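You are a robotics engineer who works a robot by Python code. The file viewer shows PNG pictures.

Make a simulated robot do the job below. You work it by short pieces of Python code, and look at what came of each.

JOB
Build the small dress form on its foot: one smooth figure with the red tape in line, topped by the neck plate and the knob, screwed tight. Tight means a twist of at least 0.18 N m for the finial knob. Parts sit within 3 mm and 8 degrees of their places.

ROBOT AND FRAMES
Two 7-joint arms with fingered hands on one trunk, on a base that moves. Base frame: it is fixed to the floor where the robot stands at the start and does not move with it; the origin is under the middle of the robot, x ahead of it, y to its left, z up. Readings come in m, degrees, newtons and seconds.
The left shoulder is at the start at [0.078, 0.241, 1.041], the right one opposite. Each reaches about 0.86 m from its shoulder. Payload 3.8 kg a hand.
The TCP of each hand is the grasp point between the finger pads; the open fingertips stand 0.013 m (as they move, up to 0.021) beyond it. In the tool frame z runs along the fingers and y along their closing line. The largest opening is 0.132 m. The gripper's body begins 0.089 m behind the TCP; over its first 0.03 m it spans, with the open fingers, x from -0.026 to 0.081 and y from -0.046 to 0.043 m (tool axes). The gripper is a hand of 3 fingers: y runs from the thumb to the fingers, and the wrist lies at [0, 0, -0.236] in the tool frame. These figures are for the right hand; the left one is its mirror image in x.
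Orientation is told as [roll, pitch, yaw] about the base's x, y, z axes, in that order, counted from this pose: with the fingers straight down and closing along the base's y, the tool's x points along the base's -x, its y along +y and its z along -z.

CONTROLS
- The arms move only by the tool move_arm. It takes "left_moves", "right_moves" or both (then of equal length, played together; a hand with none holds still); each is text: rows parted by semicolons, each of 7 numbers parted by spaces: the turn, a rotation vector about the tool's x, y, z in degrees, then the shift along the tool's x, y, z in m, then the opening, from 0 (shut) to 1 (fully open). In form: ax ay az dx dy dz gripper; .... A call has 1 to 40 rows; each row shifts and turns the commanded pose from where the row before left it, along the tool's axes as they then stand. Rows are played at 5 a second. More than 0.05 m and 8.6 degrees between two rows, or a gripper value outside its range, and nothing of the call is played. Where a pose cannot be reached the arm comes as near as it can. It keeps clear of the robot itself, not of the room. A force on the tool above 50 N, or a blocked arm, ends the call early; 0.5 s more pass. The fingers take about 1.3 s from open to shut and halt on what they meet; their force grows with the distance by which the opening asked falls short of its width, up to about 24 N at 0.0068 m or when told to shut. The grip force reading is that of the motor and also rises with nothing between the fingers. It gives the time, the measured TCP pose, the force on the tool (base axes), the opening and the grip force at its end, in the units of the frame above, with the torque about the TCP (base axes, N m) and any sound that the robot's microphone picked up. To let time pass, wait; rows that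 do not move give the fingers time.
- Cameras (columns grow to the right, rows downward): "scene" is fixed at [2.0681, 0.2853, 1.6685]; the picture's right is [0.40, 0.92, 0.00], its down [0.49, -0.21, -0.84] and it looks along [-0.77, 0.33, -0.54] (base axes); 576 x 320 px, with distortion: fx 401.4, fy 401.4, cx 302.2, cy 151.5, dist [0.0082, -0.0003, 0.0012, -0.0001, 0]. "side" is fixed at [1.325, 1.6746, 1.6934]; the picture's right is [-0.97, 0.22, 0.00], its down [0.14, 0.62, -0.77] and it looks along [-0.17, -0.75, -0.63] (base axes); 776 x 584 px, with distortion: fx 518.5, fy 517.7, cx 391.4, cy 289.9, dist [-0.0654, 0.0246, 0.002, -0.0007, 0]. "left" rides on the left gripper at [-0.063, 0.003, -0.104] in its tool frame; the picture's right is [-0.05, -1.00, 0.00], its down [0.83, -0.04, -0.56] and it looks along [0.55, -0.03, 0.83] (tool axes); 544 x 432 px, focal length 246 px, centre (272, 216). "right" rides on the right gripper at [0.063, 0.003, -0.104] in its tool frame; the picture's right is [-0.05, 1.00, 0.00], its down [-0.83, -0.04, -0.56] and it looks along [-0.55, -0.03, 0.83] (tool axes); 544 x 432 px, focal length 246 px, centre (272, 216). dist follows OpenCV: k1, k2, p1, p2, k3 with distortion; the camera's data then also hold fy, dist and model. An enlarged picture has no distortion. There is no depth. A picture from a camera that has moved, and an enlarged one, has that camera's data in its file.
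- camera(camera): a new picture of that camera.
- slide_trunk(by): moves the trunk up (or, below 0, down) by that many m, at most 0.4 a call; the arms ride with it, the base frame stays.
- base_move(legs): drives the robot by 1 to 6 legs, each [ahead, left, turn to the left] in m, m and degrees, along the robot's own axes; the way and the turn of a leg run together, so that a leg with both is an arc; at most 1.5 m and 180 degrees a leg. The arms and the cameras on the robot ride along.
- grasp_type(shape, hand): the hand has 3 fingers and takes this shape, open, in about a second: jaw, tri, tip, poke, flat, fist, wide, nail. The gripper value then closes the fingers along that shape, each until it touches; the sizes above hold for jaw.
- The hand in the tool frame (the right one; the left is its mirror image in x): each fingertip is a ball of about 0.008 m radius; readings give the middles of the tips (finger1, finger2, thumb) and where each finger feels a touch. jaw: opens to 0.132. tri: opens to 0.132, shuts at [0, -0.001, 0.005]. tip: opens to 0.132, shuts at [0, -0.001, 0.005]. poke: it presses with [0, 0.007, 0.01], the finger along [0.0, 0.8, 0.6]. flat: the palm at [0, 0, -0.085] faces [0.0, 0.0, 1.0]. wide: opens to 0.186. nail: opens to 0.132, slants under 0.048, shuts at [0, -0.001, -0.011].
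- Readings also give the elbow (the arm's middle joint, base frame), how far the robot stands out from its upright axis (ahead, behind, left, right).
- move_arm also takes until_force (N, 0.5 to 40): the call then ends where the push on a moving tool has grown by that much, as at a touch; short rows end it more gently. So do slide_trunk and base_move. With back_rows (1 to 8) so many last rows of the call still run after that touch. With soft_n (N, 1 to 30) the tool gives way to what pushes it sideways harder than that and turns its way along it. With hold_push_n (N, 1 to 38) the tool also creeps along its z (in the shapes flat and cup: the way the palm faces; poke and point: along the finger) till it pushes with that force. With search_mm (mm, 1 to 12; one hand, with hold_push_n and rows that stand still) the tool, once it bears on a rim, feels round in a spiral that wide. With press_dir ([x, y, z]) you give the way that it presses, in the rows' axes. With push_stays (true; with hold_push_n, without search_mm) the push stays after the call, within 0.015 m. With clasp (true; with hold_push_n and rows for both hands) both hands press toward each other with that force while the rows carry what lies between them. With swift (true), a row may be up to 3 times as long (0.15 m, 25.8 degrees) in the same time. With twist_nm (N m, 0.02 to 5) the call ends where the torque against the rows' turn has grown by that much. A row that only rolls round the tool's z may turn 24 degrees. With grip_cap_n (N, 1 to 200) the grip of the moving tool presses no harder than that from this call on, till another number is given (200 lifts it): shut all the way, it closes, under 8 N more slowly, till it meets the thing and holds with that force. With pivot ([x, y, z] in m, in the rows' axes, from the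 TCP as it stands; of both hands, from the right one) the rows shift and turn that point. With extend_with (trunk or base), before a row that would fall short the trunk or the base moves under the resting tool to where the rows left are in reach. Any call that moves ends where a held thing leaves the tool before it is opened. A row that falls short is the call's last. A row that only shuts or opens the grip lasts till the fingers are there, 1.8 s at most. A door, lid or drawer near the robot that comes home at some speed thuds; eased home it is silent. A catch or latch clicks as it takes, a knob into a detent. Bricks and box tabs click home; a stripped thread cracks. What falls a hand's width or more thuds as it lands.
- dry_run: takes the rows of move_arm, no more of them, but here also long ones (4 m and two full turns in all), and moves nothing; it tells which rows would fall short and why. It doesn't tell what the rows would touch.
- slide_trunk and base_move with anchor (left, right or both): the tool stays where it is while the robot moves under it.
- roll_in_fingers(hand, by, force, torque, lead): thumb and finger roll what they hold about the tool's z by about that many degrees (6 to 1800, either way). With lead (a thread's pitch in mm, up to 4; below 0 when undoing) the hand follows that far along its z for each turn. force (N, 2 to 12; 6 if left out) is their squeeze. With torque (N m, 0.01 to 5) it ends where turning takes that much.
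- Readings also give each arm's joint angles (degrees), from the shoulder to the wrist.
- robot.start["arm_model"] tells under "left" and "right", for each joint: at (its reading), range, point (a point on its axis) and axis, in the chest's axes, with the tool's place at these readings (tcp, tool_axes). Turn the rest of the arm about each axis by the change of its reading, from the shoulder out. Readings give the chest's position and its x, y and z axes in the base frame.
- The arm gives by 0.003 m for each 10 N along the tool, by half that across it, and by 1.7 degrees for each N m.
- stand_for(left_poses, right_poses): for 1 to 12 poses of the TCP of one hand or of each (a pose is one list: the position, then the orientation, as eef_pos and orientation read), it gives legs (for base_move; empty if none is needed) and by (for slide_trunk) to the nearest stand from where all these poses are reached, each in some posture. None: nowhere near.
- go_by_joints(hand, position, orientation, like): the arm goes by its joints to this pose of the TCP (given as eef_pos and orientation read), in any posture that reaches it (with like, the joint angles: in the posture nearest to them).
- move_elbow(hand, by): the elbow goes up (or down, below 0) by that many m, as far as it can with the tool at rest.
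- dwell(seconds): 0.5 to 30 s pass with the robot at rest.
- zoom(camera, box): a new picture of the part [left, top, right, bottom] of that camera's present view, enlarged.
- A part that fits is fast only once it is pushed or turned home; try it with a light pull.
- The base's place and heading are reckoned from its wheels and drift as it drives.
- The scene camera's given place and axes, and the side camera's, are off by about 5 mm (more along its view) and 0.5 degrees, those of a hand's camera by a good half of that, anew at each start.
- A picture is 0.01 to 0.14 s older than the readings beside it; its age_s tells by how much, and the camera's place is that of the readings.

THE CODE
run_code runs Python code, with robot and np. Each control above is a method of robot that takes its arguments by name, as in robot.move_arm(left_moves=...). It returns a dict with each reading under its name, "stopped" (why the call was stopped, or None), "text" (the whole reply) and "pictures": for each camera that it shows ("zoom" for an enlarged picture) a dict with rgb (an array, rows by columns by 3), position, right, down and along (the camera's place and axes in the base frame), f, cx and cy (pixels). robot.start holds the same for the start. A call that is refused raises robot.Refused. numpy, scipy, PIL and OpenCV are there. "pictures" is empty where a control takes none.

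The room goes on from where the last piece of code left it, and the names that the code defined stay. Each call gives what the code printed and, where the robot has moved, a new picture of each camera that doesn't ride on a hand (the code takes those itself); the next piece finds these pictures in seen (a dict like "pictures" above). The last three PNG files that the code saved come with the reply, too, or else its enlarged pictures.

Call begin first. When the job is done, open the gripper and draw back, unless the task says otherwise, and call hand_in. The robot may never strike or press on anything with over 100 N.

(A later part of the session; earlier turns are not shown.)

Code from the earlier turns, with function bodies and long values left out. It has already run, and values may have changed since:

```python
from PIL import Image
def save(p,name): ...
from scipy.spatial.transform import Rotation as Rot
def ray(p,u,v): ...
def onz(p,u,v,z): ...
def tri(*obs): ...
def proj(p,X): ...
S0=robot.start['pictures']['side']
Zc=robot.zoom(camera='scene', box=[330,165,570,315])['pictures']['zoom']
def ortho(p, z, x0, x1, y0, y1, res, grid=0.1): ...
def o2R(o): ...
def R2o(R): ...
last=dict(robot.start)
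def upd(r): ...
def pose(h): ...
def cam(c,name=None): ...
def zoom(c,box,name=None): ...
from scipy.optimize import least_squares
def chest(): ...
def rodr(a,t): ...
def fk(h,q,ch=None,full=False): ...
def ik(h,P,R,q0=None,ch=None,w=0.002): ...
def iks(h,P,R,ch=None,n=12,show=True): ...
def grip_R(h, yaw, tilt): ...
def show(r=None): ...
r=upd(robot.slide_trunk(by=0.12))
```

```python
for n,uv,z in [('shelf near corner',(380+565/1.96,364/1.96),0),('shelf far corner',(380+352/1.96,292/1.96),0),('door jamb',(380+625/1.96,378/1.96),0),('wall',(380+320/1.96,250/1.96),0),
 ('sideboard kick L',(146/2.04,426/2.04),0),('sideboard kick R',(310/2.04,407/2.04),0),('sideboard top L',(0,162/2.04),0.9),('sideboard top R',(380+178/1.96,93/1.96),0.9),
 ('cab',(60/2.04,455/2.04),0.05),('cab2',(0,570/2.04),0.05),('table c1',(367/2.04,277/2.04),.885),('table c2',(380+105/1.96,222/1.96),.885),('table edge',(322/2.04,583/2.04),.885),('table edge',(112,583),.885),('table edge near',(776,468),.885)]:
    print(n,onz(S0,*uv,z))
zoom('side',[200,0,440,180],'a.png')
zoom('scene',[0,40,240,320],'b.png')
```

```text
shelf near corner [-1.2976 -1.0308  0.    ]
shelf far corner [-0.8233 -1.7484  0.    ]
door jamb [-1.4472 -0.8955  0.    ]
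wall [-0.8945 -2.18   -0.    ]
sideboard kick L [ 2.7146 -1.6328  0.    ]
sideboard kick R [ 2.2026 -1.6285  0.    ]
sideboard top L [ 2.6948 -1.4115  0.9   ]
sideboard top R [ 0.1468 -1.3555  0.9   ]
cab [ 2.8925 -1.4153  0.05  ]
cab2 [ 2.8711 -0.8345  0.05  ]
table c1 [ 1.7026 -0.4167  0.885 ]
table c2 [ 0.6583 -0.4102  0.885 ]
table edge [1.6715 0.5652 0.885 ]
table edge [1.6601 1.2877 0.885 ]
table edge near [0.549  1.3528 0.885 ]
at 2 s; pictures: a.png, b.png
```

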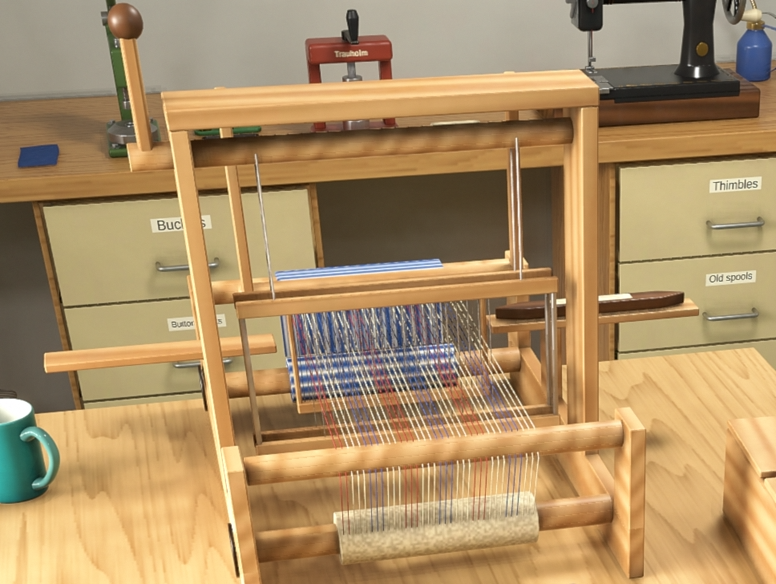

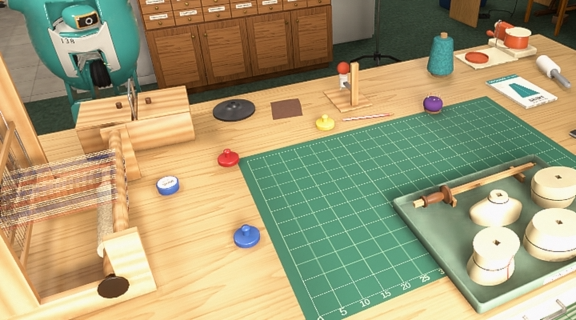

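```python
def base():
    b=last['robot x, y, heading']; return np.array(b[:2],float), float(b[2])
def Rz(a): return Rot.from_euler('z',a,degrees=True).as_matrix()
def rob2w(p):
    b,a=base(); return np.r_[b,0]+Rz(a)@np.array(p,float)
def w2rob(p):
    b,a=base(); return Rz(-a)@(np.array(p,float)-np.r_[b,0])
def gj(h,P,R,like=None):
    kw={} if like is None else {'like':[float(x) for x in like]}
    r=upd(robot.go_by_joints(hand=h,position=[float(x) for x in P],orientation=[float(x) for x in R2o(R)],**kw))
    if r['stopped']: print('STOP',r['stopped'])
    return r
r=upd(robot.base_move(legs=[[-0.12,0,0],[0,0,-90]])); show(r)
b,a=base()
QC=[40,25,-12,130,5,-99,120]
for h,s in (('right',-1),('left',1)):
    try:
        r=gj(h,rob2w([0.54,0.2*s,1.05]),grip_R(h,a,62),QC); show(r)
    except robot.Refused as e: print(h,e)
```

```text
t 7.2 stopped None base [-0.1168, 0.0017, -90.7] out [0.484, 0.28, 0.586, 0.302] trunk [-0.473, 0.008]
  left [0.3808, -0.3457, 1.3327] [0.0, 0.0, -90.4] F [0.4, 0.5, 1.3] T [0.01, 0.02, -0.01] w 0.1321 gf 0.1 q [-2.7, 144.5, 12.6, 54.6, -40.6, 113.5, -102.8]
  right [-0.0714, -0.4354, 1.2653] [0.1, -0.1, -90.6] F [-0.6, -0.1, -0.1] T [0.02, 0.0, 0.0] w 0.132 gf 0.0 q [128.7, 23.6, -63.0, 54.0, 109.3, -115.1, -23.6]
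t 11.3 stopped None base [-0.1168, 0.0017, -90.7] out [0.56, 0.28, 0.586, 0.542] trunk [-0.473, 0.008]
  left [0.3806, -0.3459, 1.3326] [0.0, -0.1, -90.5] F [0.0, -0.2, -0.6] T [-0.02, -0.03, 0.0] w 0.1321 gf 0.1 q [-2.7, 144.5, 12.6, 54.6, -40.6, 113.5, -102.8]
  right [-0.3248, -0.5356, 1.0489] [0.3, 62.1, 89.4] F [-0.4, 0.1, -0.1] T [0.0, 0.01, 0.0] w 0.132 gf 0.0 q [53.4, 57.8, -37.7, 132.2, 20.1, -86.9, 157.7]
t 17.2 stopped None base [-0.1168, 0.0017, -90.7] out [0.561, 0.28, 0.544, 0.541] trunk [-0.473, 0.008]
  left [0.0763, -0.5399, 1.0495] [-0.3, -62.1, -90.5] F [0.8, 1.2, 0.0] T [0.01, -0.01, 0.01] w 0.1321 gf 0.1 q [52.9, 58.2, -36.8, 132.2, 20.8, -86.1, 157.1]
  right [-0.3244, -0.5358, 1.0489] [0.5, 62.1, 89.6] F [0.2, 0.3, 0.1] T [0.03, -0.02, 0.0] w 0.132 gf 0.0 q [53.6, 57.7, -37.6, 132.2, 20.3, -87.2, 157.5]
at 17 s; pictures: scene, side
```

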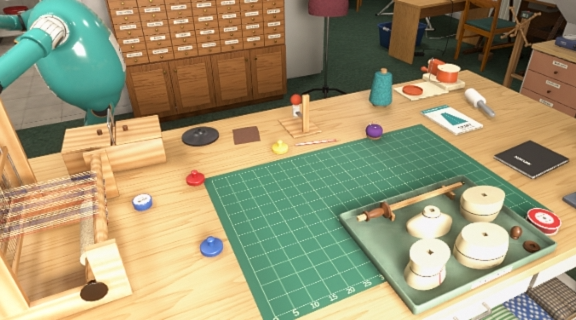

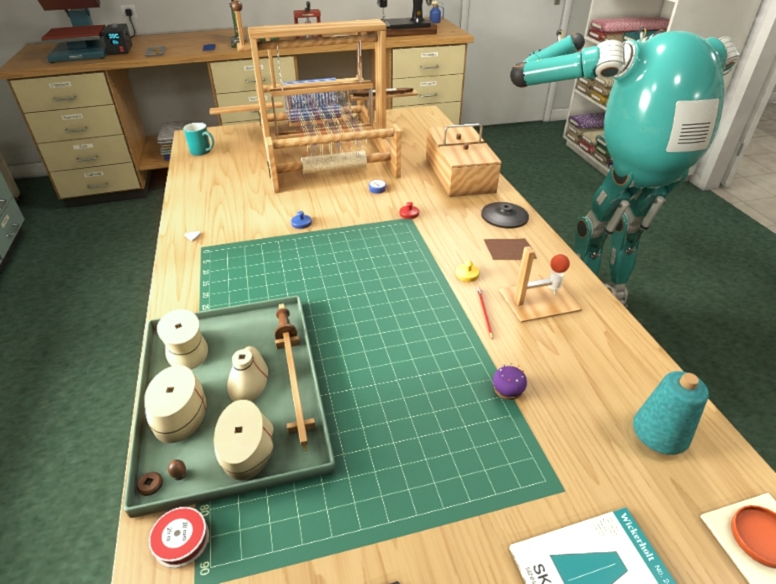

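```python
for h in ('left','right'):
    r=upd(robot.move_elbow(hand=h,by=-0.2)); print(r['stopped'], last[h+'_elbow'])
show(r)
pl=cam('left','a.png'); pr=cam('right','b.png')
```

```text
None [0.1011, -0.1906, 0.8996]
None [-0.3598, -0.1891, 0.897]
t 21.5 stopped None base [-0.1168, 0.0017, -90.7] out [0.562, 0.28, 0.307, 0.305] trunk [-0.473, 0.008]
  left [0.0762, -0.5412, 1.0507] [0.1, -62.0, -90.8] F [0.3, -0.4, -0.1] T [0.03, 0.01, 0.02] w 0.1321 gf 0.0 q [36.8, 0.2, 3.5, 131.1, -6.2, -95.1, 93.0]
  right [-0.3232, -0.5366, 1.0507] [0.1, 61.9, 89.5] F [-0.1, 0.1, 0.6] T [-0.01, 0.02, 0.0] w 0.132 gf 0.0 q [36.7, 3.5, 1.0, 131.1, -5.2, -95.7, 97.0]
at 22 s; pictures: scene, side, a.png, b.png
```

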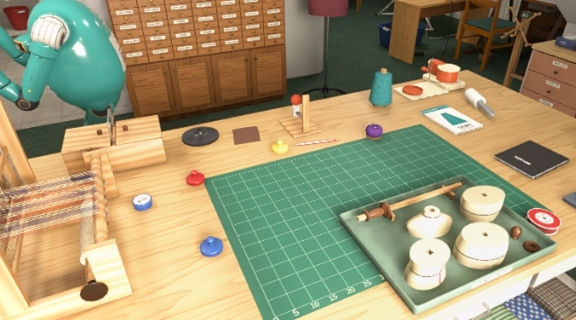

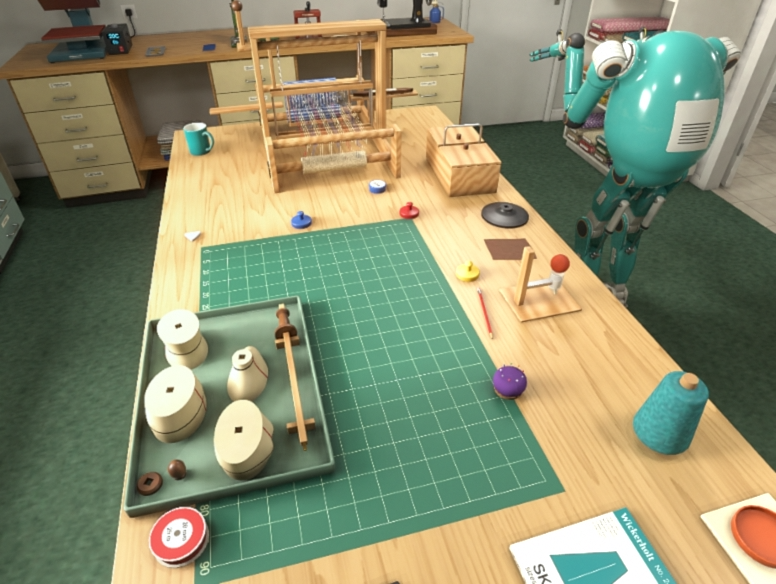

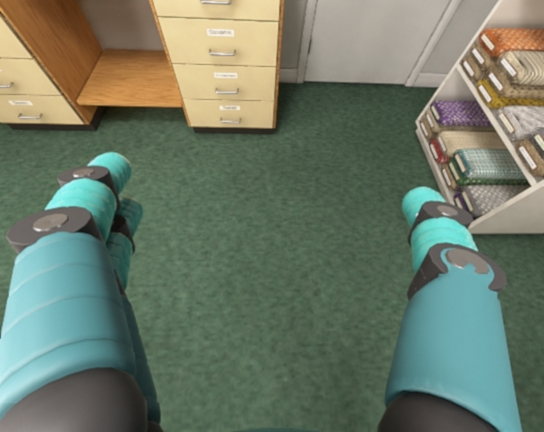

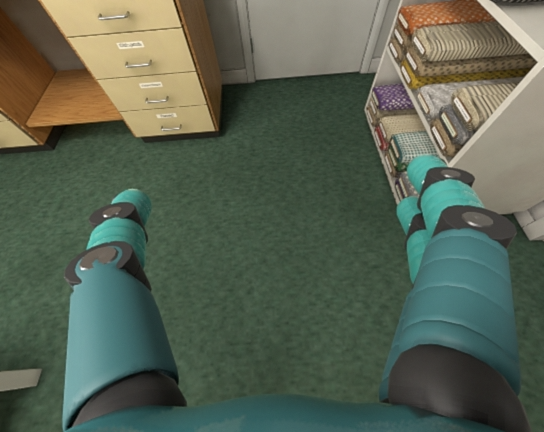

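```python
for n,a_,b_ in [('kick R',(275,133),(220,137)),('kick L',(195,133),(139,143)),('shelf',(416,128),(366,120))]:
    print(n,onz(pl,*a_,0),onz(pr,*b_,0),tri((pl,*a_),(pr,*b_)))
print('drawer bottom',tri((pl,277,126),(pr,219,128)))
print('table leg',onz(pr,40,378,0))
print('shelf near',onz(pl,470,233,0))
def drive(x,y,hd,**kw):
    # straight to (x,y) keeping heading, as pure legs
    b,a=base(); d=Rz(-a)@np.r_[np.array([x,y])-b,0]
    legs=[]
    n=int(np.ceil(np.linalg.norm(d)/1.45))
    if np.linalg.norm(d)>0.004: legs+=[[float(d[0]/n),float(d[1]/n),0]]*n
    da=((hd-a+180)%360-180) if hd is not None else 0
    if abs(da)>0.3: legs.append([0,0,float(da)])
    if not legs: return
    r=upd(robot.base_move(legs=legs,**kw))
    print('drive ->',last['robot x, y, heading'],r['stopped'])
    return r
drive(-0.05,-0.95,0); show()
pl=cam('left','a.png'); pr=cam('right','b.png')
```

```text
kick R [ 0.0192 -1.7104  0.    ] [ 0.0203 -1.6912  0.    ] (array([ 0.0197, -1.6927,  0.0076]), [0.0065, 0.0065])
kick L [ 0.5295 -1.6815  0.    ] [ 0.5508 -1.6803  0.    ] (array([ 0.5065, -1.6195,  0.0587]), [0.0005, 0.0005])
shelf [-0.9453 -1.8122  0.    ] [-0.9368 -1.7667  0.    ] (array([-0.9494, -1.8058, -0.0145]), [0.0152, 0.0152])
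drawer bottom (array([ 0.0106, -1.6952,  0.0706]), [0.0005, 0.0005])
table leg [ 0.6744 -0.3984  0.    ]
shelf near [-1.0258 -1.0292  0.    ]
drive -> [-0.0569, -0.9304, -0.4] None
t 30.2 stopped None base [-0.0569, -0.9304, -0.4] out [0.562, 0.28, 0.308, 0.305] trunk [-0.474, 0.008]
  left [0.4823, -0.7324, 1.0505] [-0.1, -62.0, -0.5] F [-1.7, -0.1, -0.1] T [0.0, -0.01, -0.01] w 0.1321 gf 0.0 q [36.8, 0.2, 3.5, 131.0, -6.1, -95.1, 93.0]
  right [0.4795, -1.1323, 1.0511] [0.3, 61.9, 180.0] F [0.0, 0.3, -0.2] T [0.02, 0.03, -0.02] w 0.132 gf 0.1 q [36.7, 3.6, 0.9, 131.1, -5.3, -95.7, 97.1]
at 30 s; pictures: scene, side, a.png, b.png
```

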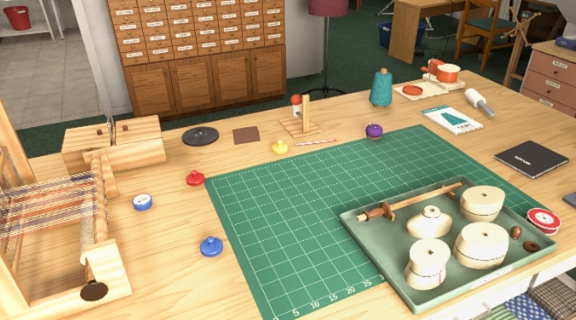

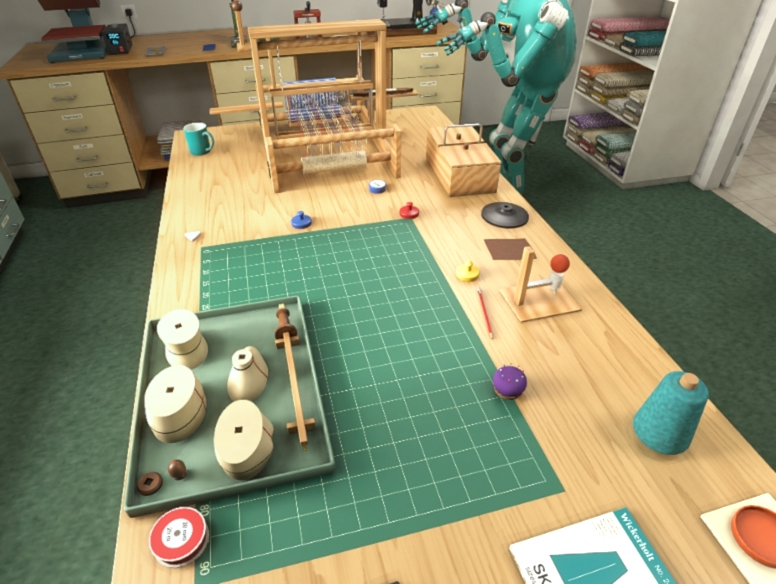

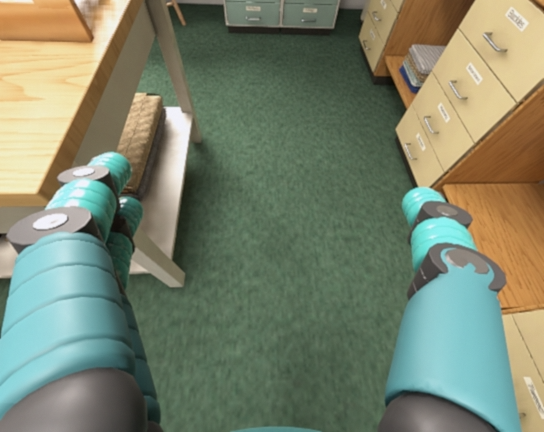

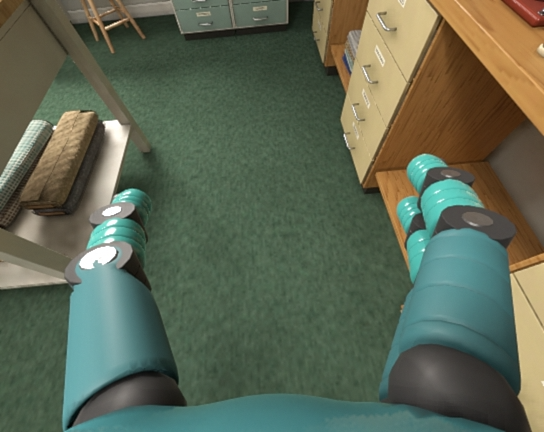

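```python
print('table corner',onz(pl,43,205,0.86),onz(pl,42,192,0.885),onz(pl,135,0,0.885))
print('leg far',tri((pl,198,141),(pr,147,152)), onz(pl,198,141,0))
print('leg near',onz(pl,183,286,0))
print('sideboard',onz(pr,363,187,0.07),onz(pr,341,105,0.07), 'top edge',onz(pr,428,0,0.87),onz(pr,543,125,0.87))
print('stool',onz(pr,112,53,0),onz(pr,145,39,0),onz(pr,97,41,0))
print('cab',onz(pr,186,39,0),onz(pr,287,30,0),onz(pl,229,32,0),onz(pl,331,34,0))
```

```text
table corner [ 0.5804 -0.437   0.86  ] [ 0.585  -0.4525  0.885 ] [ 1.094  -0.4269  0.885 ]
leg far (array([ 1.6001, -0.2853, -0.053 ]), [0.0029, 0.0029]) [ 1.5521 -0.304   0.    ]
leg near [ 0.6625 -0.3747  0.    ]
sideboard [ 1.1478 -1.5886  0.07  ] [ 1.7924 -1.579   0.07  ] top edge [ 1.1245 -1.5109  0.87  ] [ 0.7066 -1.5486  0.87  ]
stool [2.7181 0.2324 0.    ] [ 2.9134 -0.0155  0.    ] [2.933  0.4317 0.    ]
cab [ 2.8682 -0.3952  0.    ] [ 2.909  -1.2969  0.    ] [ 2.8514 -0.3708  0.    ] [ 2.9226 -1.2788  0.    ]
at 30 s; pictures: none, as the robot has not moved
```

```python
drive(2.05,-0.97,90); show()
pl=cam('left','a.png'); pr=cam('right','b.png')
```

```text
drive -> [1.9817, -0.9482, 93.2] None
t 44.3 stopped None base [1.9817, -0.9482, 93.2] out [0.562, 0.28, 0.308, 0.305] trunk [-0.474, 0.008]
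  left [1.7493, -0.4222, 1.0503] [-0.1, -62.1, 92.9] F [-0.4, 0.0, 0.3] T [-0.03, 0.0, -0.03] w 0.1321 gf 0.0 q [36.8, 0.2, 3.5, 131.0, -6.1, -95.1, 93.0]
  right [2.1487, -0.4018, 1.0505] [0.4, 61.9, -86.9] F [-0.3, 0.5, 0.1] T [0.01, -0.03, -0.02] w 0.132 gf 0.1 q [36.7, 3.6, 0.9, 131.1, -5.3, -95.7, 97.1]
at 44 s; pictures: scene, side, a.png, b.png
```

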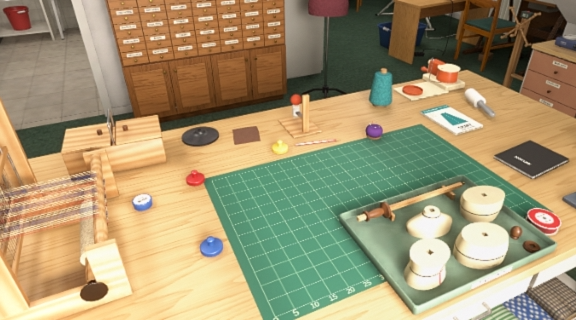

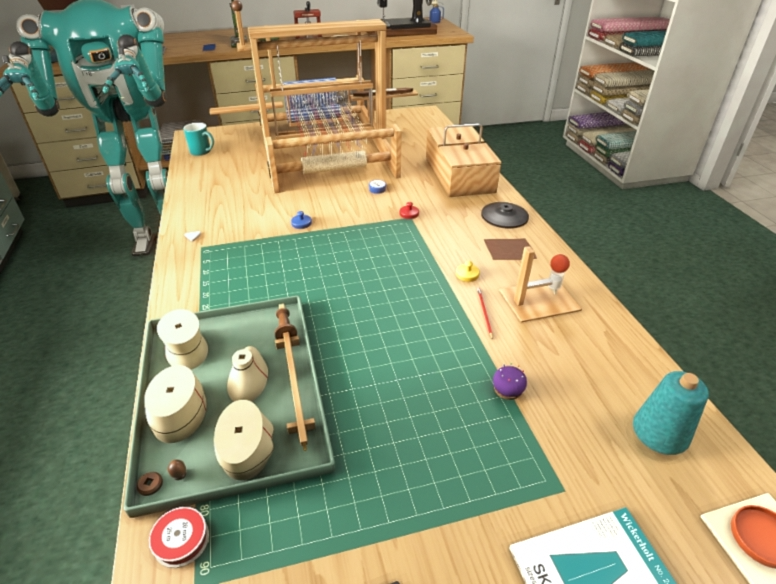

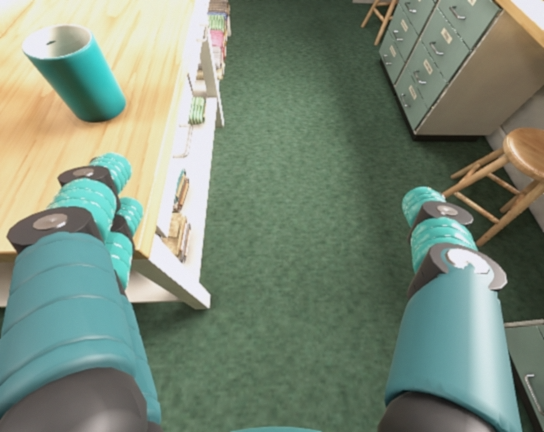

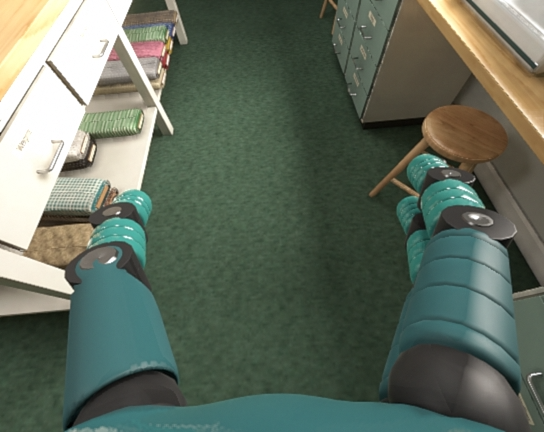

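```python
print('table edge',onz(pl,134,250,0.885),onz(pl,186,5,0.885), 'mug',onz(pl,100,112,0.885), 'true mug', onz(S0,199,151,0.885))
print('legs',onz(pl,209,308,0),onz(pl,224,125,0),onz(pr,173,134,0),onz(pr,187,43,0))
print('stool',onz(pr,371,195,0),onz(pl,442,197,0),'cab',onz(pr,363,128,0),onz(pl,415,140,0),'bench top',onz(pr,420,0,0.87),onz(pr,543,152,0.87))
```

```text
table edge [ 1.5998 -0.3998  0.885 ] [1.5226 0.1688 0.885 ] mug [ 1.4761 -0.1875  0.885 ] true mug [ 1.6183 -0.2467  0.885 ]
legs [ 1.517  -0.3472  0.    ] [1.3964 0.7794 0.    ] [1.4177 0.7701 0.    ] [1.3002 1.8744 0.    ]
stool [2.63   0.2859 0.    ] [2.7279 0.3569 0.    ] cab [2.6616 0.7986 0.    ] [2.6611 0.7991 0.    ] bench top [2.4746 0.2645 0.87  ] [ 2.5286 -0.2063  0.87  ]
at 44 s; pictures: none, as the robot has not moved
```

```python
TT={'a':0.0,'t':np.zeros(3)}   # true = Rz(a) odom + t
def o2t(p): return (np.asarray(p,float))@Rz(TT['a']).T+TT['t']
def t2o(p): return (np.asarray(p,float)-TT['t'])@Rz(TT['a'])
def setT(po,pt,a):
    TT['a']=a; TT['t']=np.r_[np.array(pt[:2])-(Rz(a)@np.r_[po[:2],0])[:2],0]
def fitT(po,pt):
    po=np.array(po)[:,:2]; pt=np.array(pt)[:,:2]; a=po-po.mean(0); b=pt-pt.mean(0)
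    ang=np.degrees(np.arctan2((a[:,0]*b[:,1]-a[:,1]*b[:,0]).sum(),(a*b).sum()))
    setT(po.mean(0),pt.mean(0),ang)
    print('T',ang,TT['t'],'res',np.round(np.linalg.norm(o2t(np.c_[po,np.zeros(len(po))])[:,:2]-pt,axis=1),4))
def tbase():
    b,a=base(); return o2t(np.r_[b,0])[:2], (a+TT['a']+180)%360-180
def tdrive(x,y,hd,**kw):
    p=t2o([x,y,0]); r=drive(p[0],p[1],None if hd is None else hd-TT['a'],**kw); print('  true',tbase()); return r
def tcam(p):
    q=dict(p); Ra=Rz(TT['a'])
    q['position']=o2t(p['position'])
    for k in ('right','down','along'): q[k]=Ra@np.array(p[k])
    return q
print(onz(S0,175,131,.885), onz(S0,112,583,.885))
setT([1.5998,-0.3998],onz(S0,175,131,.885)+[0,0.02,0],-6.0); print(tbase(), o2t([1.4761,-0.1875,0]))
tdrive(2.2,0.0,90)
pl=cam('left','a.png'); pr=cam('right','b.png')
```

```text
[ 1.7269 -0.4735  0.885 ] [1.6601 1.2877 0.885 ]
(array([ 2.0494, -1.0388]), 87.19999999999999) [ 1.626  -0.2294  0.    ]
drive -> [2.0176, 0.0897, 96.6] None
  true (array([ 2.1936, -0.0103]), 90.60000000000002)
at 50 s; pictures: scene, side, a.png, b.png
```

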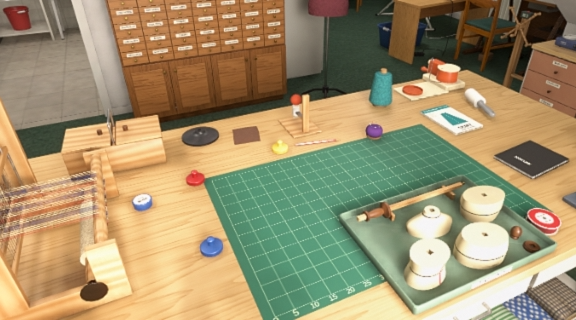

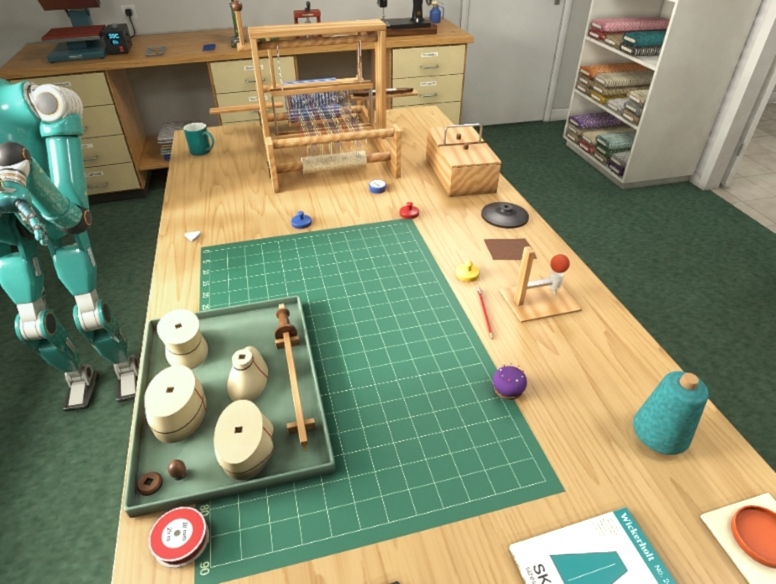

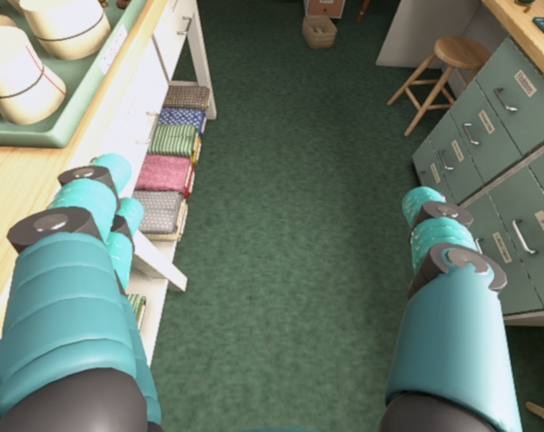

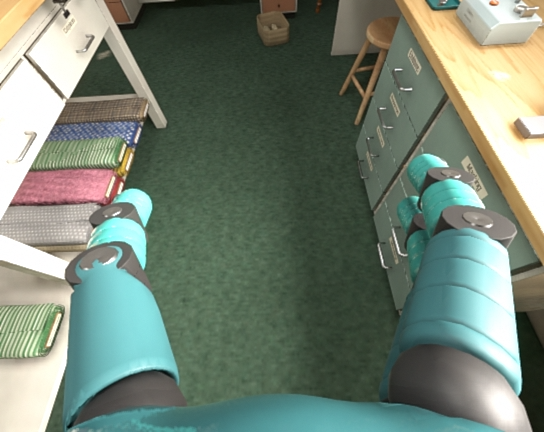

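```python
tl=tcam(pl); tr=tcam(pr)
print('tray c4',onz(tl,62,140,0.90),'edge',onz(tl,75,152,.885),onz(tl,168,0,.885),'bench',onz(tr,398,0,.87),onz(tr,543,243,.87))
tdrive(2.2,0.85,180); show()
pl=cam('left','a.png'); pr=cam('right','b.png')
```

```text
tray c4 [1.7128 0.7046 0.9   ] edge [1.7225 0.6982 0.885 ] [1.7467 1.1488 0.885 ] bench [2.6878 1.1905 0.87  ] [2.6998 0.5759 0.87  ]
drive -> [1.9346, 0.8969, -173.0] None
  true (array([2.1954, 0.8011]), -179.0)
t 58.3 stopped None base [1.9346, 0.8969, -173.0] out [0.562, 0.28, 0.307, 0.305] trunk [-0.474, 0.008]
  left [1.4231, 0.6356, 1.0503] [-0.1, -62.1, -173.4] F [-0.3, -0.5, -0.3] T [-0.02, 0.0, -0.02] w 0.1321 gf 0.1 q [36.8, 0.2, 3.5, 131.0, -6.1, -95.1, 93.0]
  right [1.3756, 1.0344, 1.0505] [0.2, 62.0, 7.0] F [-0.1, -1.1, -0.6] T [-0.04, -0.02, 0.0] w 0.132 gf 0.1 q [36.7, 3.6, 0.9, 131.1, -5.2, -95.7, 97.1]
at 58 s; pictures: scene, side, a.png, b.png
```

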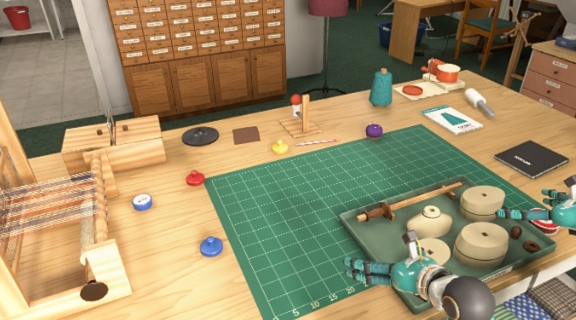

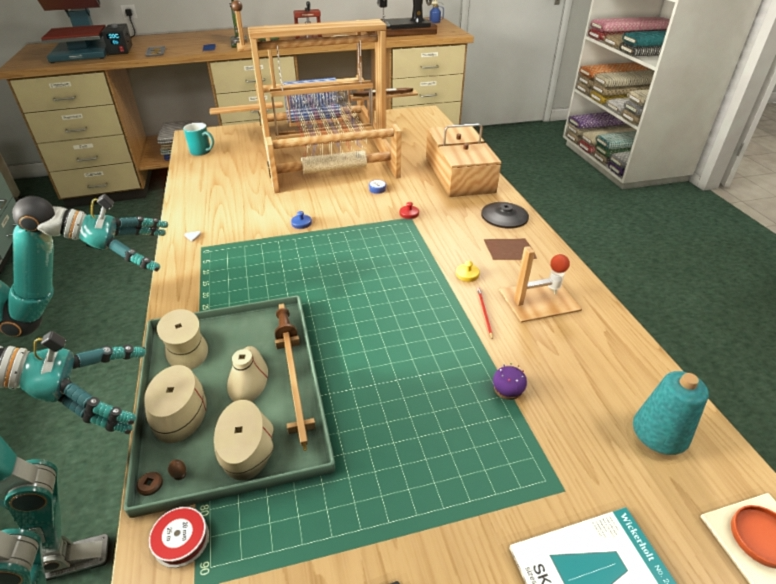

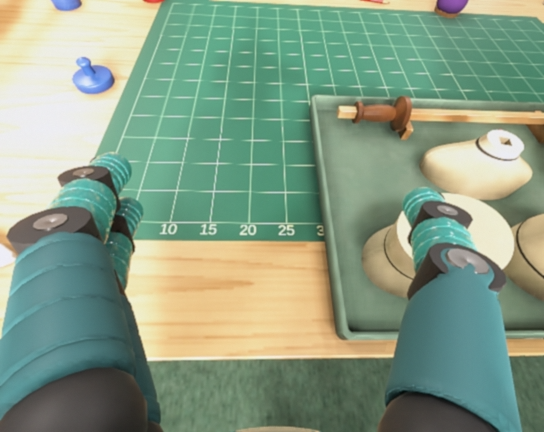

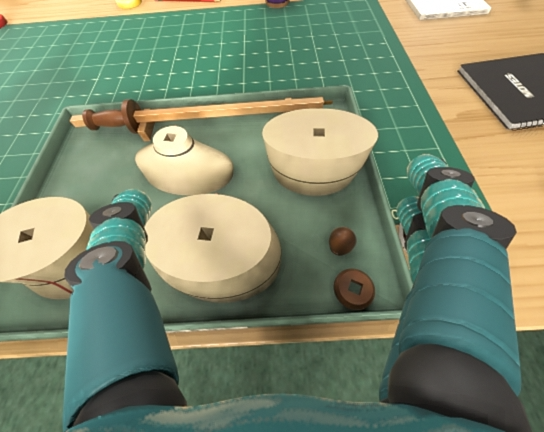

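```python
ref={'waist':[1.5781,0.8218,0.9653],'hip':[1.5799,0.9901,0.9593],'bust':[1.4579,1.1056,0.9586],'neck':[1.4514,0.9315,0.9552],'plate':[1.6175,1.1336,0.8975],'tip':[1.3535,1.1402,0.9156],'tenon':[1.3693,0.7527,0.9223]}
print('neck',tri((pl,505,141),(pr,170,136)),'tenon',tri((pl,339,112),(pr,72,120)))
obs={'waist':(26,236),'hip':(205,233),'bust':(319,132),'neck':(170,136),'plate':(356,288),'tip':(331,101),'tenon':(72,120)}
po=[onz(pr,*obs[k],ref[k][2]) for k in obs]; pt=[ref[k] for k in obs]
fitT(po,pt); print(tbase())
Z1=zoom('right',[120,90,400,320],'a.png')
Z2=zoom('left',[300,70,544,264],'b.png')
Z3=zoom('side',[135,295,315,490],'c.png')
```

```text
neck (array([1.2301, 0.894 , 0.9496]), [0.0017, 0.0017]) tenon (array([1.167 , 0.7057, 0.9112]), [0.0013, 0.0013])
T -6.63787056734516 [0.1175 0.1824 0.    ] res [0.0089 0.0044 0.006  0.0009 0.0064 0.006  0.0119]
(array([2.1428, 0.8496]), np.float64(-179.63787056734515))
at 58 s; pictures: a.png, b.png, c.png
```

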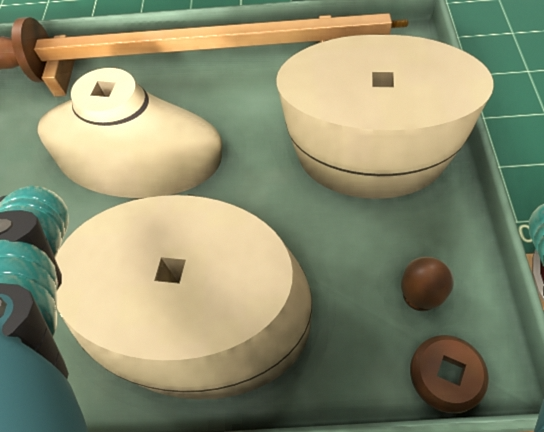

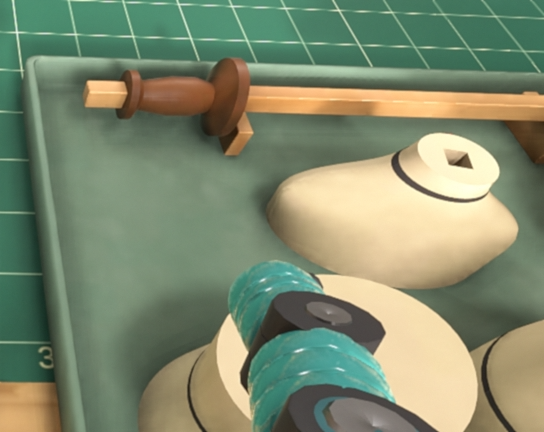

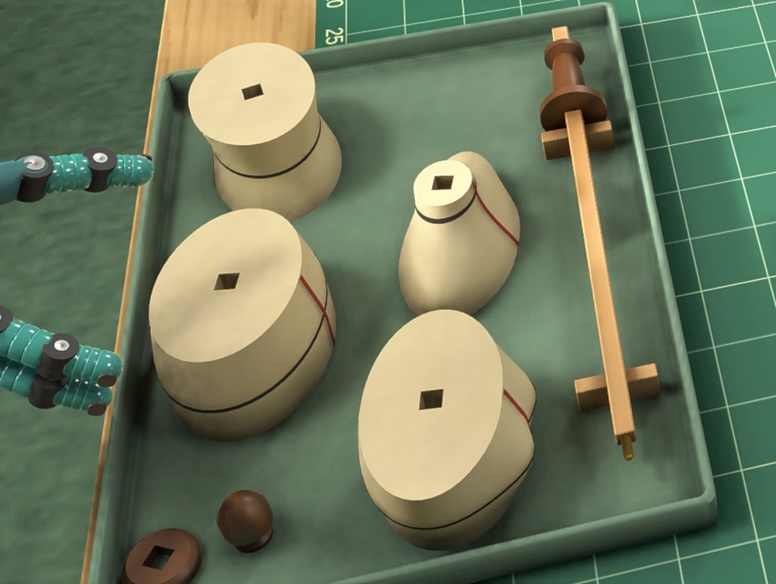

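```python
def ell(p,uvs,z):
    pts=np.array([onz(p,*uv,z)[:2] for uv in uvs])
    def f(x):
        c,s=np.cos(x[4]),np.sin(x[4]); d=pts-x[:2]
        u=d@[c,s]; v=d@[-s,c]
        return (np.sqrt((u/x[2])**2+(v/x[3])**2)-1)*0.05
    s=least_squares(f,[*pts.mean(0),0.06,0.045,1.57]); x=s.x
    return 'c',x[:2],'size %.4f x %.4f'%(2*x[2],2*x[3]),'ang %.1f'%np.degrees(x[4]),'res %.4f'%np.abs(s.fun).max()
Image.fromarray(np.hstack([ortho(Z3,0.959,1.36,1.68,0.72,1.2,0.0006,0.02)])).save('a.png')
Image.fromarray(ortho(Z3,0.888,1.32,1.68,0.70,1.2,0.0006,0.02)).save('b.png')
Image.fromarray(ortho(Zc,0.888,1.32,1.68,0.72,1.22,0.0006,0.02)).save('c.png')
```

```text
at 58 s; pictures: a.png, b.png, c.png
```

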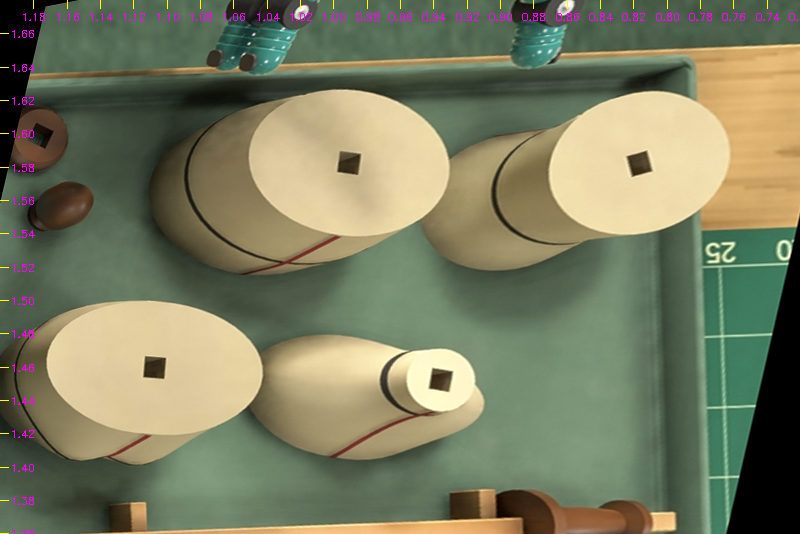

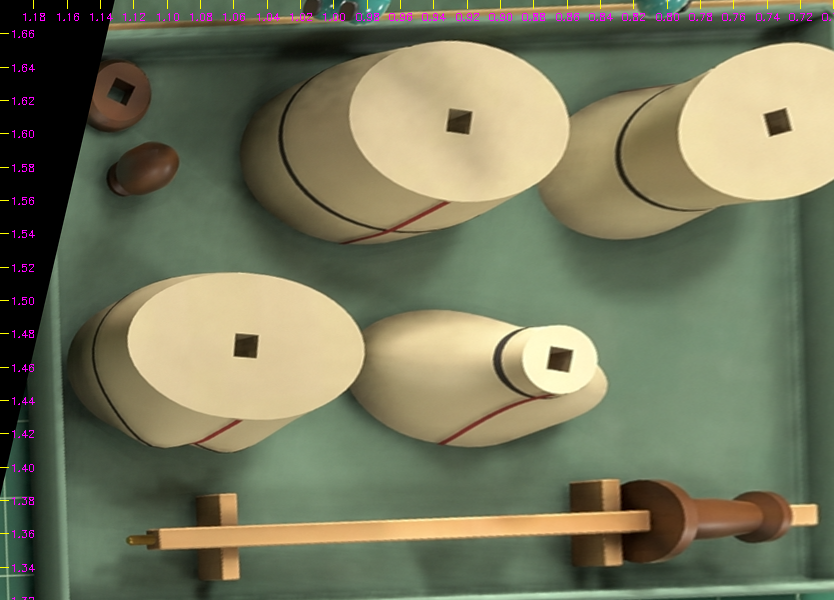

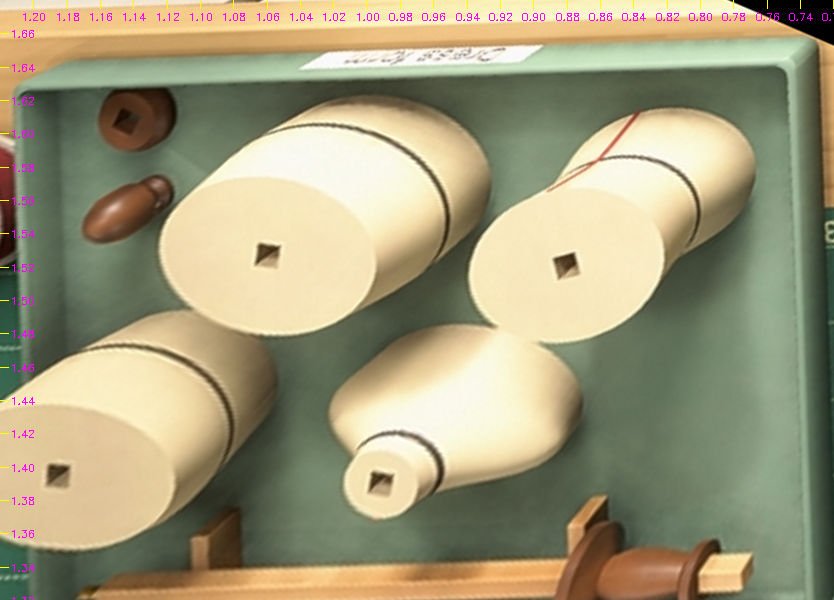

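```python
G={'left':1.0,'right':1.0}
def rows_for(h,wps,g=None,step=0.03,astep=6.0,start=None,nmin=1):
    P,R=pose(h) if start is None else start
    g=G[h] if g is None else g
    rows=[]
    for P1,R1 in wps:
        P1=np.array(P1,float); R1=R if R1 is None else R1
        rv=Rot.from_matrix(R.T@R1).as_rotvec()
        n=max(nmin,int(np.ceil(max(np.linalg.norm(P1-P)/step,np.degrees(np.linalg.norm(rv))/astep))))
        dR=Rot.from_rotvec(rv/n).as_matrix(); dP=(P1-P)/n
        for i in range(n):
            rows.append([*np.degrees(rv/n),*(R.T@dP),g]); R=R@dR
        P=P1
    return rows
def fmt(rows): return '; '.join(' '.join('%.6f'%x for x in r) for r in rows)
def brief(h,r=None):
    P,R=pose(h)
    print(h,'odom',P,'true',o2t(P),'ori',last[h+'_orientation'],'F',last[h+'_wrist_force'],'T',last[h+'_ft_torque'],'w',last[h+'_grip_width'],'gf',last[h+'_gripper_force'],'q',np.round(last[h+'_joint angles']).astype(int).tolist(),'stop:',None if r is None else r['stopped'])
def play(h,rows,**kw):
    r=None
    for i in range(0,len(rows),40):
        r=upd(robot.move_arm(**{h+'_moves':fmt(rows[i:i+40])},**kw))
        if r['stopped']: break
    G[h]=rows[-1][6]
    return r
def mv(h,P=None,R=None,g=None,step=0.03,astep=6.0,quiet=False,**kw):
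    P0,R0_=pose(h); P=P0 if P is None else np.array(P,float)
    r=play(h,rows_for(h,[(P,R)],g,step,astep),**kw)
    P1,R1=pose(h); ea=np.degrees(Rot.from_matrix(R1.T@(R0_ if R is None else R)).magnitude())
    if not quiet or r['stopped']: brief(h,r)
    if np.linalg.norm(P1-P)>0.003 or ea>1.5: print('   MISS',P1-P,round(ea,1))
    return r
def rel(h,d,**kw): return mv(h,pose(h)[0]+np.array(d,float),**kw)
def grip(h,g,**kw):
    r=play(h,[[0,0,0,0,0,0,g]],**kw); brief(h,r); return r
def dry(h,wps):
    r=robot.dry_run(**{h+'_moves':fmt(rows_for(h,wps,step=0.1,astep=15))}); print(r['text']); return r
def tR(h,yaw,tilt): return grip_R(h,yaw-TT['a'],tilt)
r=rel('right',[0,0,0.08]); print(r['text']); print(r['pictures'].keys())
rel('left',[0,0,0.08])
mv('left',t2o([1.55,0.70,1.12]),tR('left',180,60),g=0.76)
grip('left',0.76)
print(last['left_fingertips'])
uv=proj(S0,o2t(pose('left')[0]))[0]; print(uv)
zoom('side',[uv[0]-110,uv[1]-70,uv[0]+30,uv[1]+35],'a.png')
```

```text
right odom [1.3731 1.0325 1.1314] true [1.6007 1.0492 1.1314] ori [0.3, 62.0, 7.0] F [-0.3, 0.3, 0.7] T [0.01, -0.01, -0.01] w 0.132 gf 0.1 q [52, 6, 5, 130, -4, -110, 96] stop: None
   MISS [-0.0025 -0.0019  0.0009] 0.1
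t: 59.4
left_eef_pos: [1.4231, 0.6356, 1.0503]
left_orientation: [-0.1, -62.1, -173.4]
left_wrist_force: [-0.4, -0.2, 0.5]
left_ft_torque: [-0.01, 0.0, 0.0]
left_grip_width: 0.1321
left_gripper_force: 0.0
left_shape: jaw
left_fingertips: [[-0.0125, 0.0744, 0.004], [0.0118, 0.074, 0.0057], [-0.0005, -0.0753, 0.0041]]
left_joint angles: [36.6, 0.2, 3.5, 130.9, -6.2, -95.0, 93.0]
left_elbow: [1.775, 0.6572, 0.8962]
right_eef_pos: [1.3731, 1.0325, 1.1314]
right_orientation: [0.3, 62.0, 7.0]
right_wrist_force: [-0.3, 0.3, 0.7]
right_ft_torque: [0.01, -0.01, -0.01]
right_grip_width: 0.132
right_gripper_force: 0.1
right_shape: jaw
right_fingertips: [[0.0125, 0.0736, 0.0053], [-0.0124, 0.0743, 0.0045], [0.0001, -0.0751, 0.004]]
right_joint angles: [51.5, 5.5, 4.9, 130.2, -4.1, -109.5, 96.2]
right_elbow: [1.6501, 1.1, 0.956]
right joints allow a turn about the tool's z of: [80.0, -360.0]
trunk travel left (down, up): [-0.474, 0.008]
robot x, y, heading: [1.9346, 0.8969, -173.0]
stands out: [0.562, 0.28, 0.307, 0.307]
chest position: [1.945, 0.9, 1.1771]
chest axes: [[-0.9802, -0.1182, -0.159], [0.1197, -0.9928, 0.0001], [-0.1579, -0.0189, 0.9873]]
dict_keys([])
left odom [1.4227 0.6344 1.1306] true [1.604  0.648  1.1306] ori [0.0, -61.9, -173.3] F [-0.5, 0.4, -0.6] T [-0.01, -0.01, 0.03] w 0.1321 gf 0.1 q [51, 2, 8, 131, -6, -109, 92] stop: None
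left odom [1.364  0.6789 1.118 ] true [1.5508 0.699  1.118 ] ori [0.3, -60.1, -173.5] F [0.2, 0.7, 0.4] T [0.02, -0.03, 0.02] w 0.1036 gf 0.0 q [55, -1, 3, 117, -11, -101, 96] stop: None
left odom [1.3637 0.6777 1.1185] true [1.5504 0.6979 1.1185] ori [0.2, -60.2, -173.5] F [-0.4, 0.1, 0.9] T [0.01, -0.01, 0.0] w 0.0975 gf 0.0 q [56, -1, 3, 117, -11, -101, 96] stop: None
[[-0.0116, 0.0563, 0.0061], [0.0124, 0.0563, 0.0058], [0.0, -0.0575, 0.0052]]
[179.1414 228.9271]
at 62 s; pictures: scene, side, a.png
```

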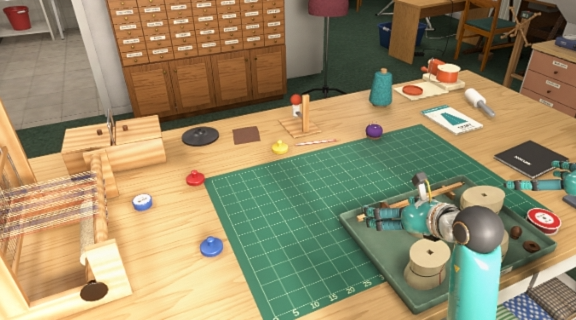

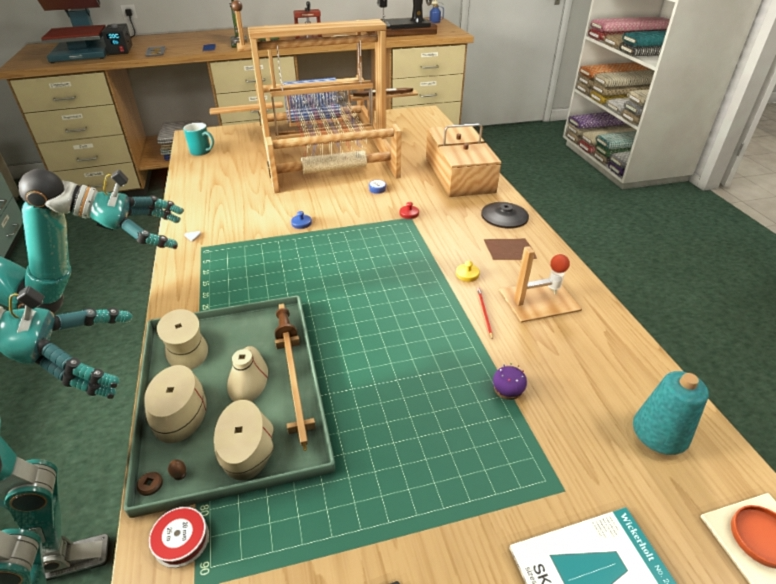

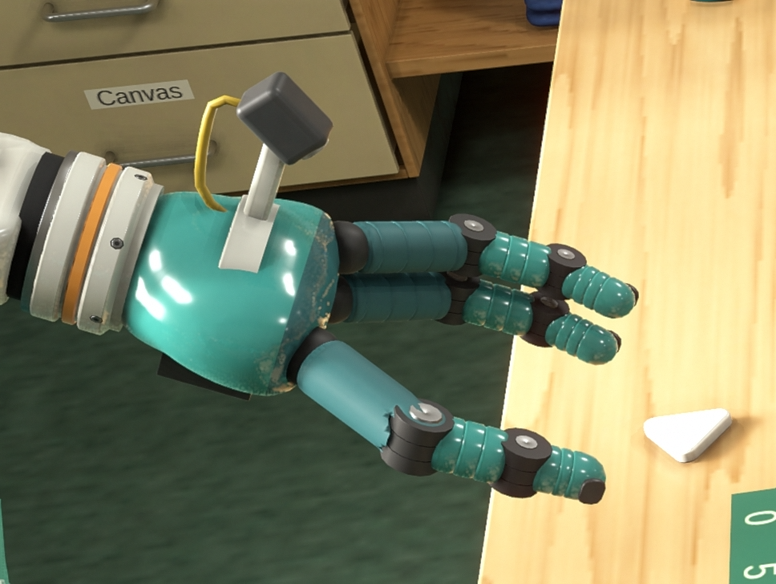

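```python
def chest_at(x,y,hd,tr=0.12):
    k=tr/0.12; cp=np.array([0.0457+k*(-0.055),0,1.053+k*0.124]); pit=28.8-19.4*k
    return np.array([x,y,0])+Rz(hd)@cp, Rz(hd)@Rot.from_euler('y',pit,degrees=True).as_matrix()
for st in [(2.0,1.1,180,0.12),(2.0,1.0,160,0.12),(2.0,0.95,150,0.12),(2.0,1.0,160,0.06)]:
    print(st); iks('left',[1.363,0.89,0.92],grip_R('left',90,0),chest_at(*st),n=8)
for st in [(2.03,0.95,180,0.12),(2.05,1.05,180,0.12),(2.05,1.1,200,0.12)]:
    print(st); iks('right',[1.58,0.99,0.935],grip_R('right',-93,55),chest_at(*st),n=8)
```

```text
(2.0, 1.1, 180, 0.12)
left [ 93.  35. -78.  39.  94. -85.  23.] err 0.0000 margin 30 elbow [1.65 0.8  1.18]
left [ 98.  -2.  96.  39. -78. -91. -17.] err 0.0000 margin 21 elbow [1.66 0.95 1.16]
left [  95.   35.  -85.   39.  -79.   83. -158.] err 0.0000 margin 14 elbow [1.65 0.8  1.19]
left [101.  -1. 106.  39.  93.  87. 162.] err 0.0000 margin 10 elbow [1.66 0.95 1.17]
(2.0, 1.0, 160, 0.12)
left [  91.   62.  -87.   73.  -80.   78. -132.] err 0.0000 margin 37 elbow [1.58 0.69 1.22]
left [ 88.  62. -82.  73.  98. -80.  48.] err 0.0000 margin 35 elbow [1.58 0.69 1.21]
left [104.  -5. 111.  72. -89. -86. -27.] err 0.0000 margin 18 elbow [1.64 1.   1.18]
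(2.0, 0.95, 150, 0.12)
left [  88.   72.  -86.   82.  -80.   76. -123.] err 0.0000 margin 39 elbow [1.55 0.66 1.22]
left [ 85.  72. -81.  82.  97. -78.  57.] err 0.0000 margin 37 elbow [1.55 0.66 1.21]
left [105.  -3. 113.  82. -89. -85. -28.] err 0.0000 margin 20 elbow [1.64 1.   1.18]
(2.0, 1.0, 160, 0.06)
left [ 107.   73.  -88.   82.  -77.   83. -128.] err 0.0000 margin 32 elbow [1.57 0.67 1.19]
left [105.  72. -84.  82. 102. -84.  52.] err 0.0000 margin 31 elbow [1.57 0.67 1.18]
left [122.  -4. 112.  82. -96. -89. -33.] err 0.0000 margin 19 elbow [1.63 1.03 1.16]
(2.03, 0.95, 180, 0.12)
right [ 49.  50. -39. 104. 100. -57.  46.] err 0.0000 margin 40 elbow [1.8  1.39 1.03]
right [  49.   51.  -39.  105.  -80.   56. -135.] err 0.0000 margin 37 elbow [1.8  1.4  1.03]
right [ 111.   57. -128.  105.   29.   25.  144.] err 0.0000 margin 19 elbow [1.73 1.34 1.28]
(2.05, 1.05, 180, 0.12)
right [ 57.  36. -44.  97.  89. -56.  54.] err 0.0000 margin 47 elbow [1.77 1.42 1.02]
right [  64.   42.  -55.   97.  -83.   46. -126.] err 0.0000 margin 46 elbow [1.76 1.43 1.06]
right [ 113.   41. -126.   97.   43.   22.  140.] err 0.0000 margin 21 elbow [1.71 1.36 1.28]
(2.05, 1.1, 200, 0.12)
right [ 46.  54. -39. 113.  79. -46.  74.] err 0.0000 margin 31 elbow [1.69 1.46 1.03]
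right [  64.   65.  -65.  114.  -94.   27. -102.] err 0.0000 margin 30 elbow [1.66 1.47 1.12]
right [ 102.   65. -115.  114.   70.    3.  109.] err 0.0001 margin 30 elbow [1.64 1.42 1.25]
at 62 s; pictures: none, as the robot has not moved
```

```python
b,a=base()
r=gj('right',rob2w([0.45,-0.3,1.15]),grip_R('right',a+45,55),[65,50,-45,115,70,-70,70]); brief('right',r)
r=gj('left',rob2w([0.55,0.2,1.12]),grip_R('left',a-70,0),[110,62,-82,80,98,-90,48]); brief('left',r)
print(last['left_elbow'],last['right_elbow']); show()
```

```text
right odom [1.4519 1.1403 1.1505] true [1.6914 1.1472 1.1505] ori [-0.1, 54.9, 51.8] F [-0.2, 0.5, -1.0] T [-0.01, -0.03, 0.02] w 0.1321 gf 0.1 q [15, 89, 16, 118, 111, -56, 77] stop: None
left odom [1.4131 0.6323 1.1187] true [1.5942 0.6471 1.1187] ori [-0.1, -0.1, 116.8] F [0.4, -1.2, 0.3] T [0.01, 0.05, 0.01] w 0.0973 gf 0.1 q [111, 55, -81, 70, 108, -98, 60] stop: None
[1.6728, 0.4983, 1.3068] [1.8003, 1.4496, 1.1783]
t 68.7 stopped None base [1.9345, 0.8969, -173.0] out [0.627, 0.28, 0.443, 0.629] trunk [-0.474, 0.008]
  left [1.4131, 0.6323, 1.1187] [-0.1, -0.1, 116.8] F [0.4, -1.2, 0.3] T [0.01, 0.05, 0.01] w 0.0973 gf 0.1 q [111.4, 54.9, -81.2, 70.0, 107.8, -98.2, 59.6]
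  right [1.4515, 1.1404, 1.1506] [-0.1, 55.0, 51.8] F [0.0, -0.1, -0.5] T [0.0, -0.01, -0.01] w 0.1321 gf 0.0 q [14.4, 89.4, 17.5, 117.8, 111.2, -56.0, 77.1]
at 69 s; pictures: scene, side
```

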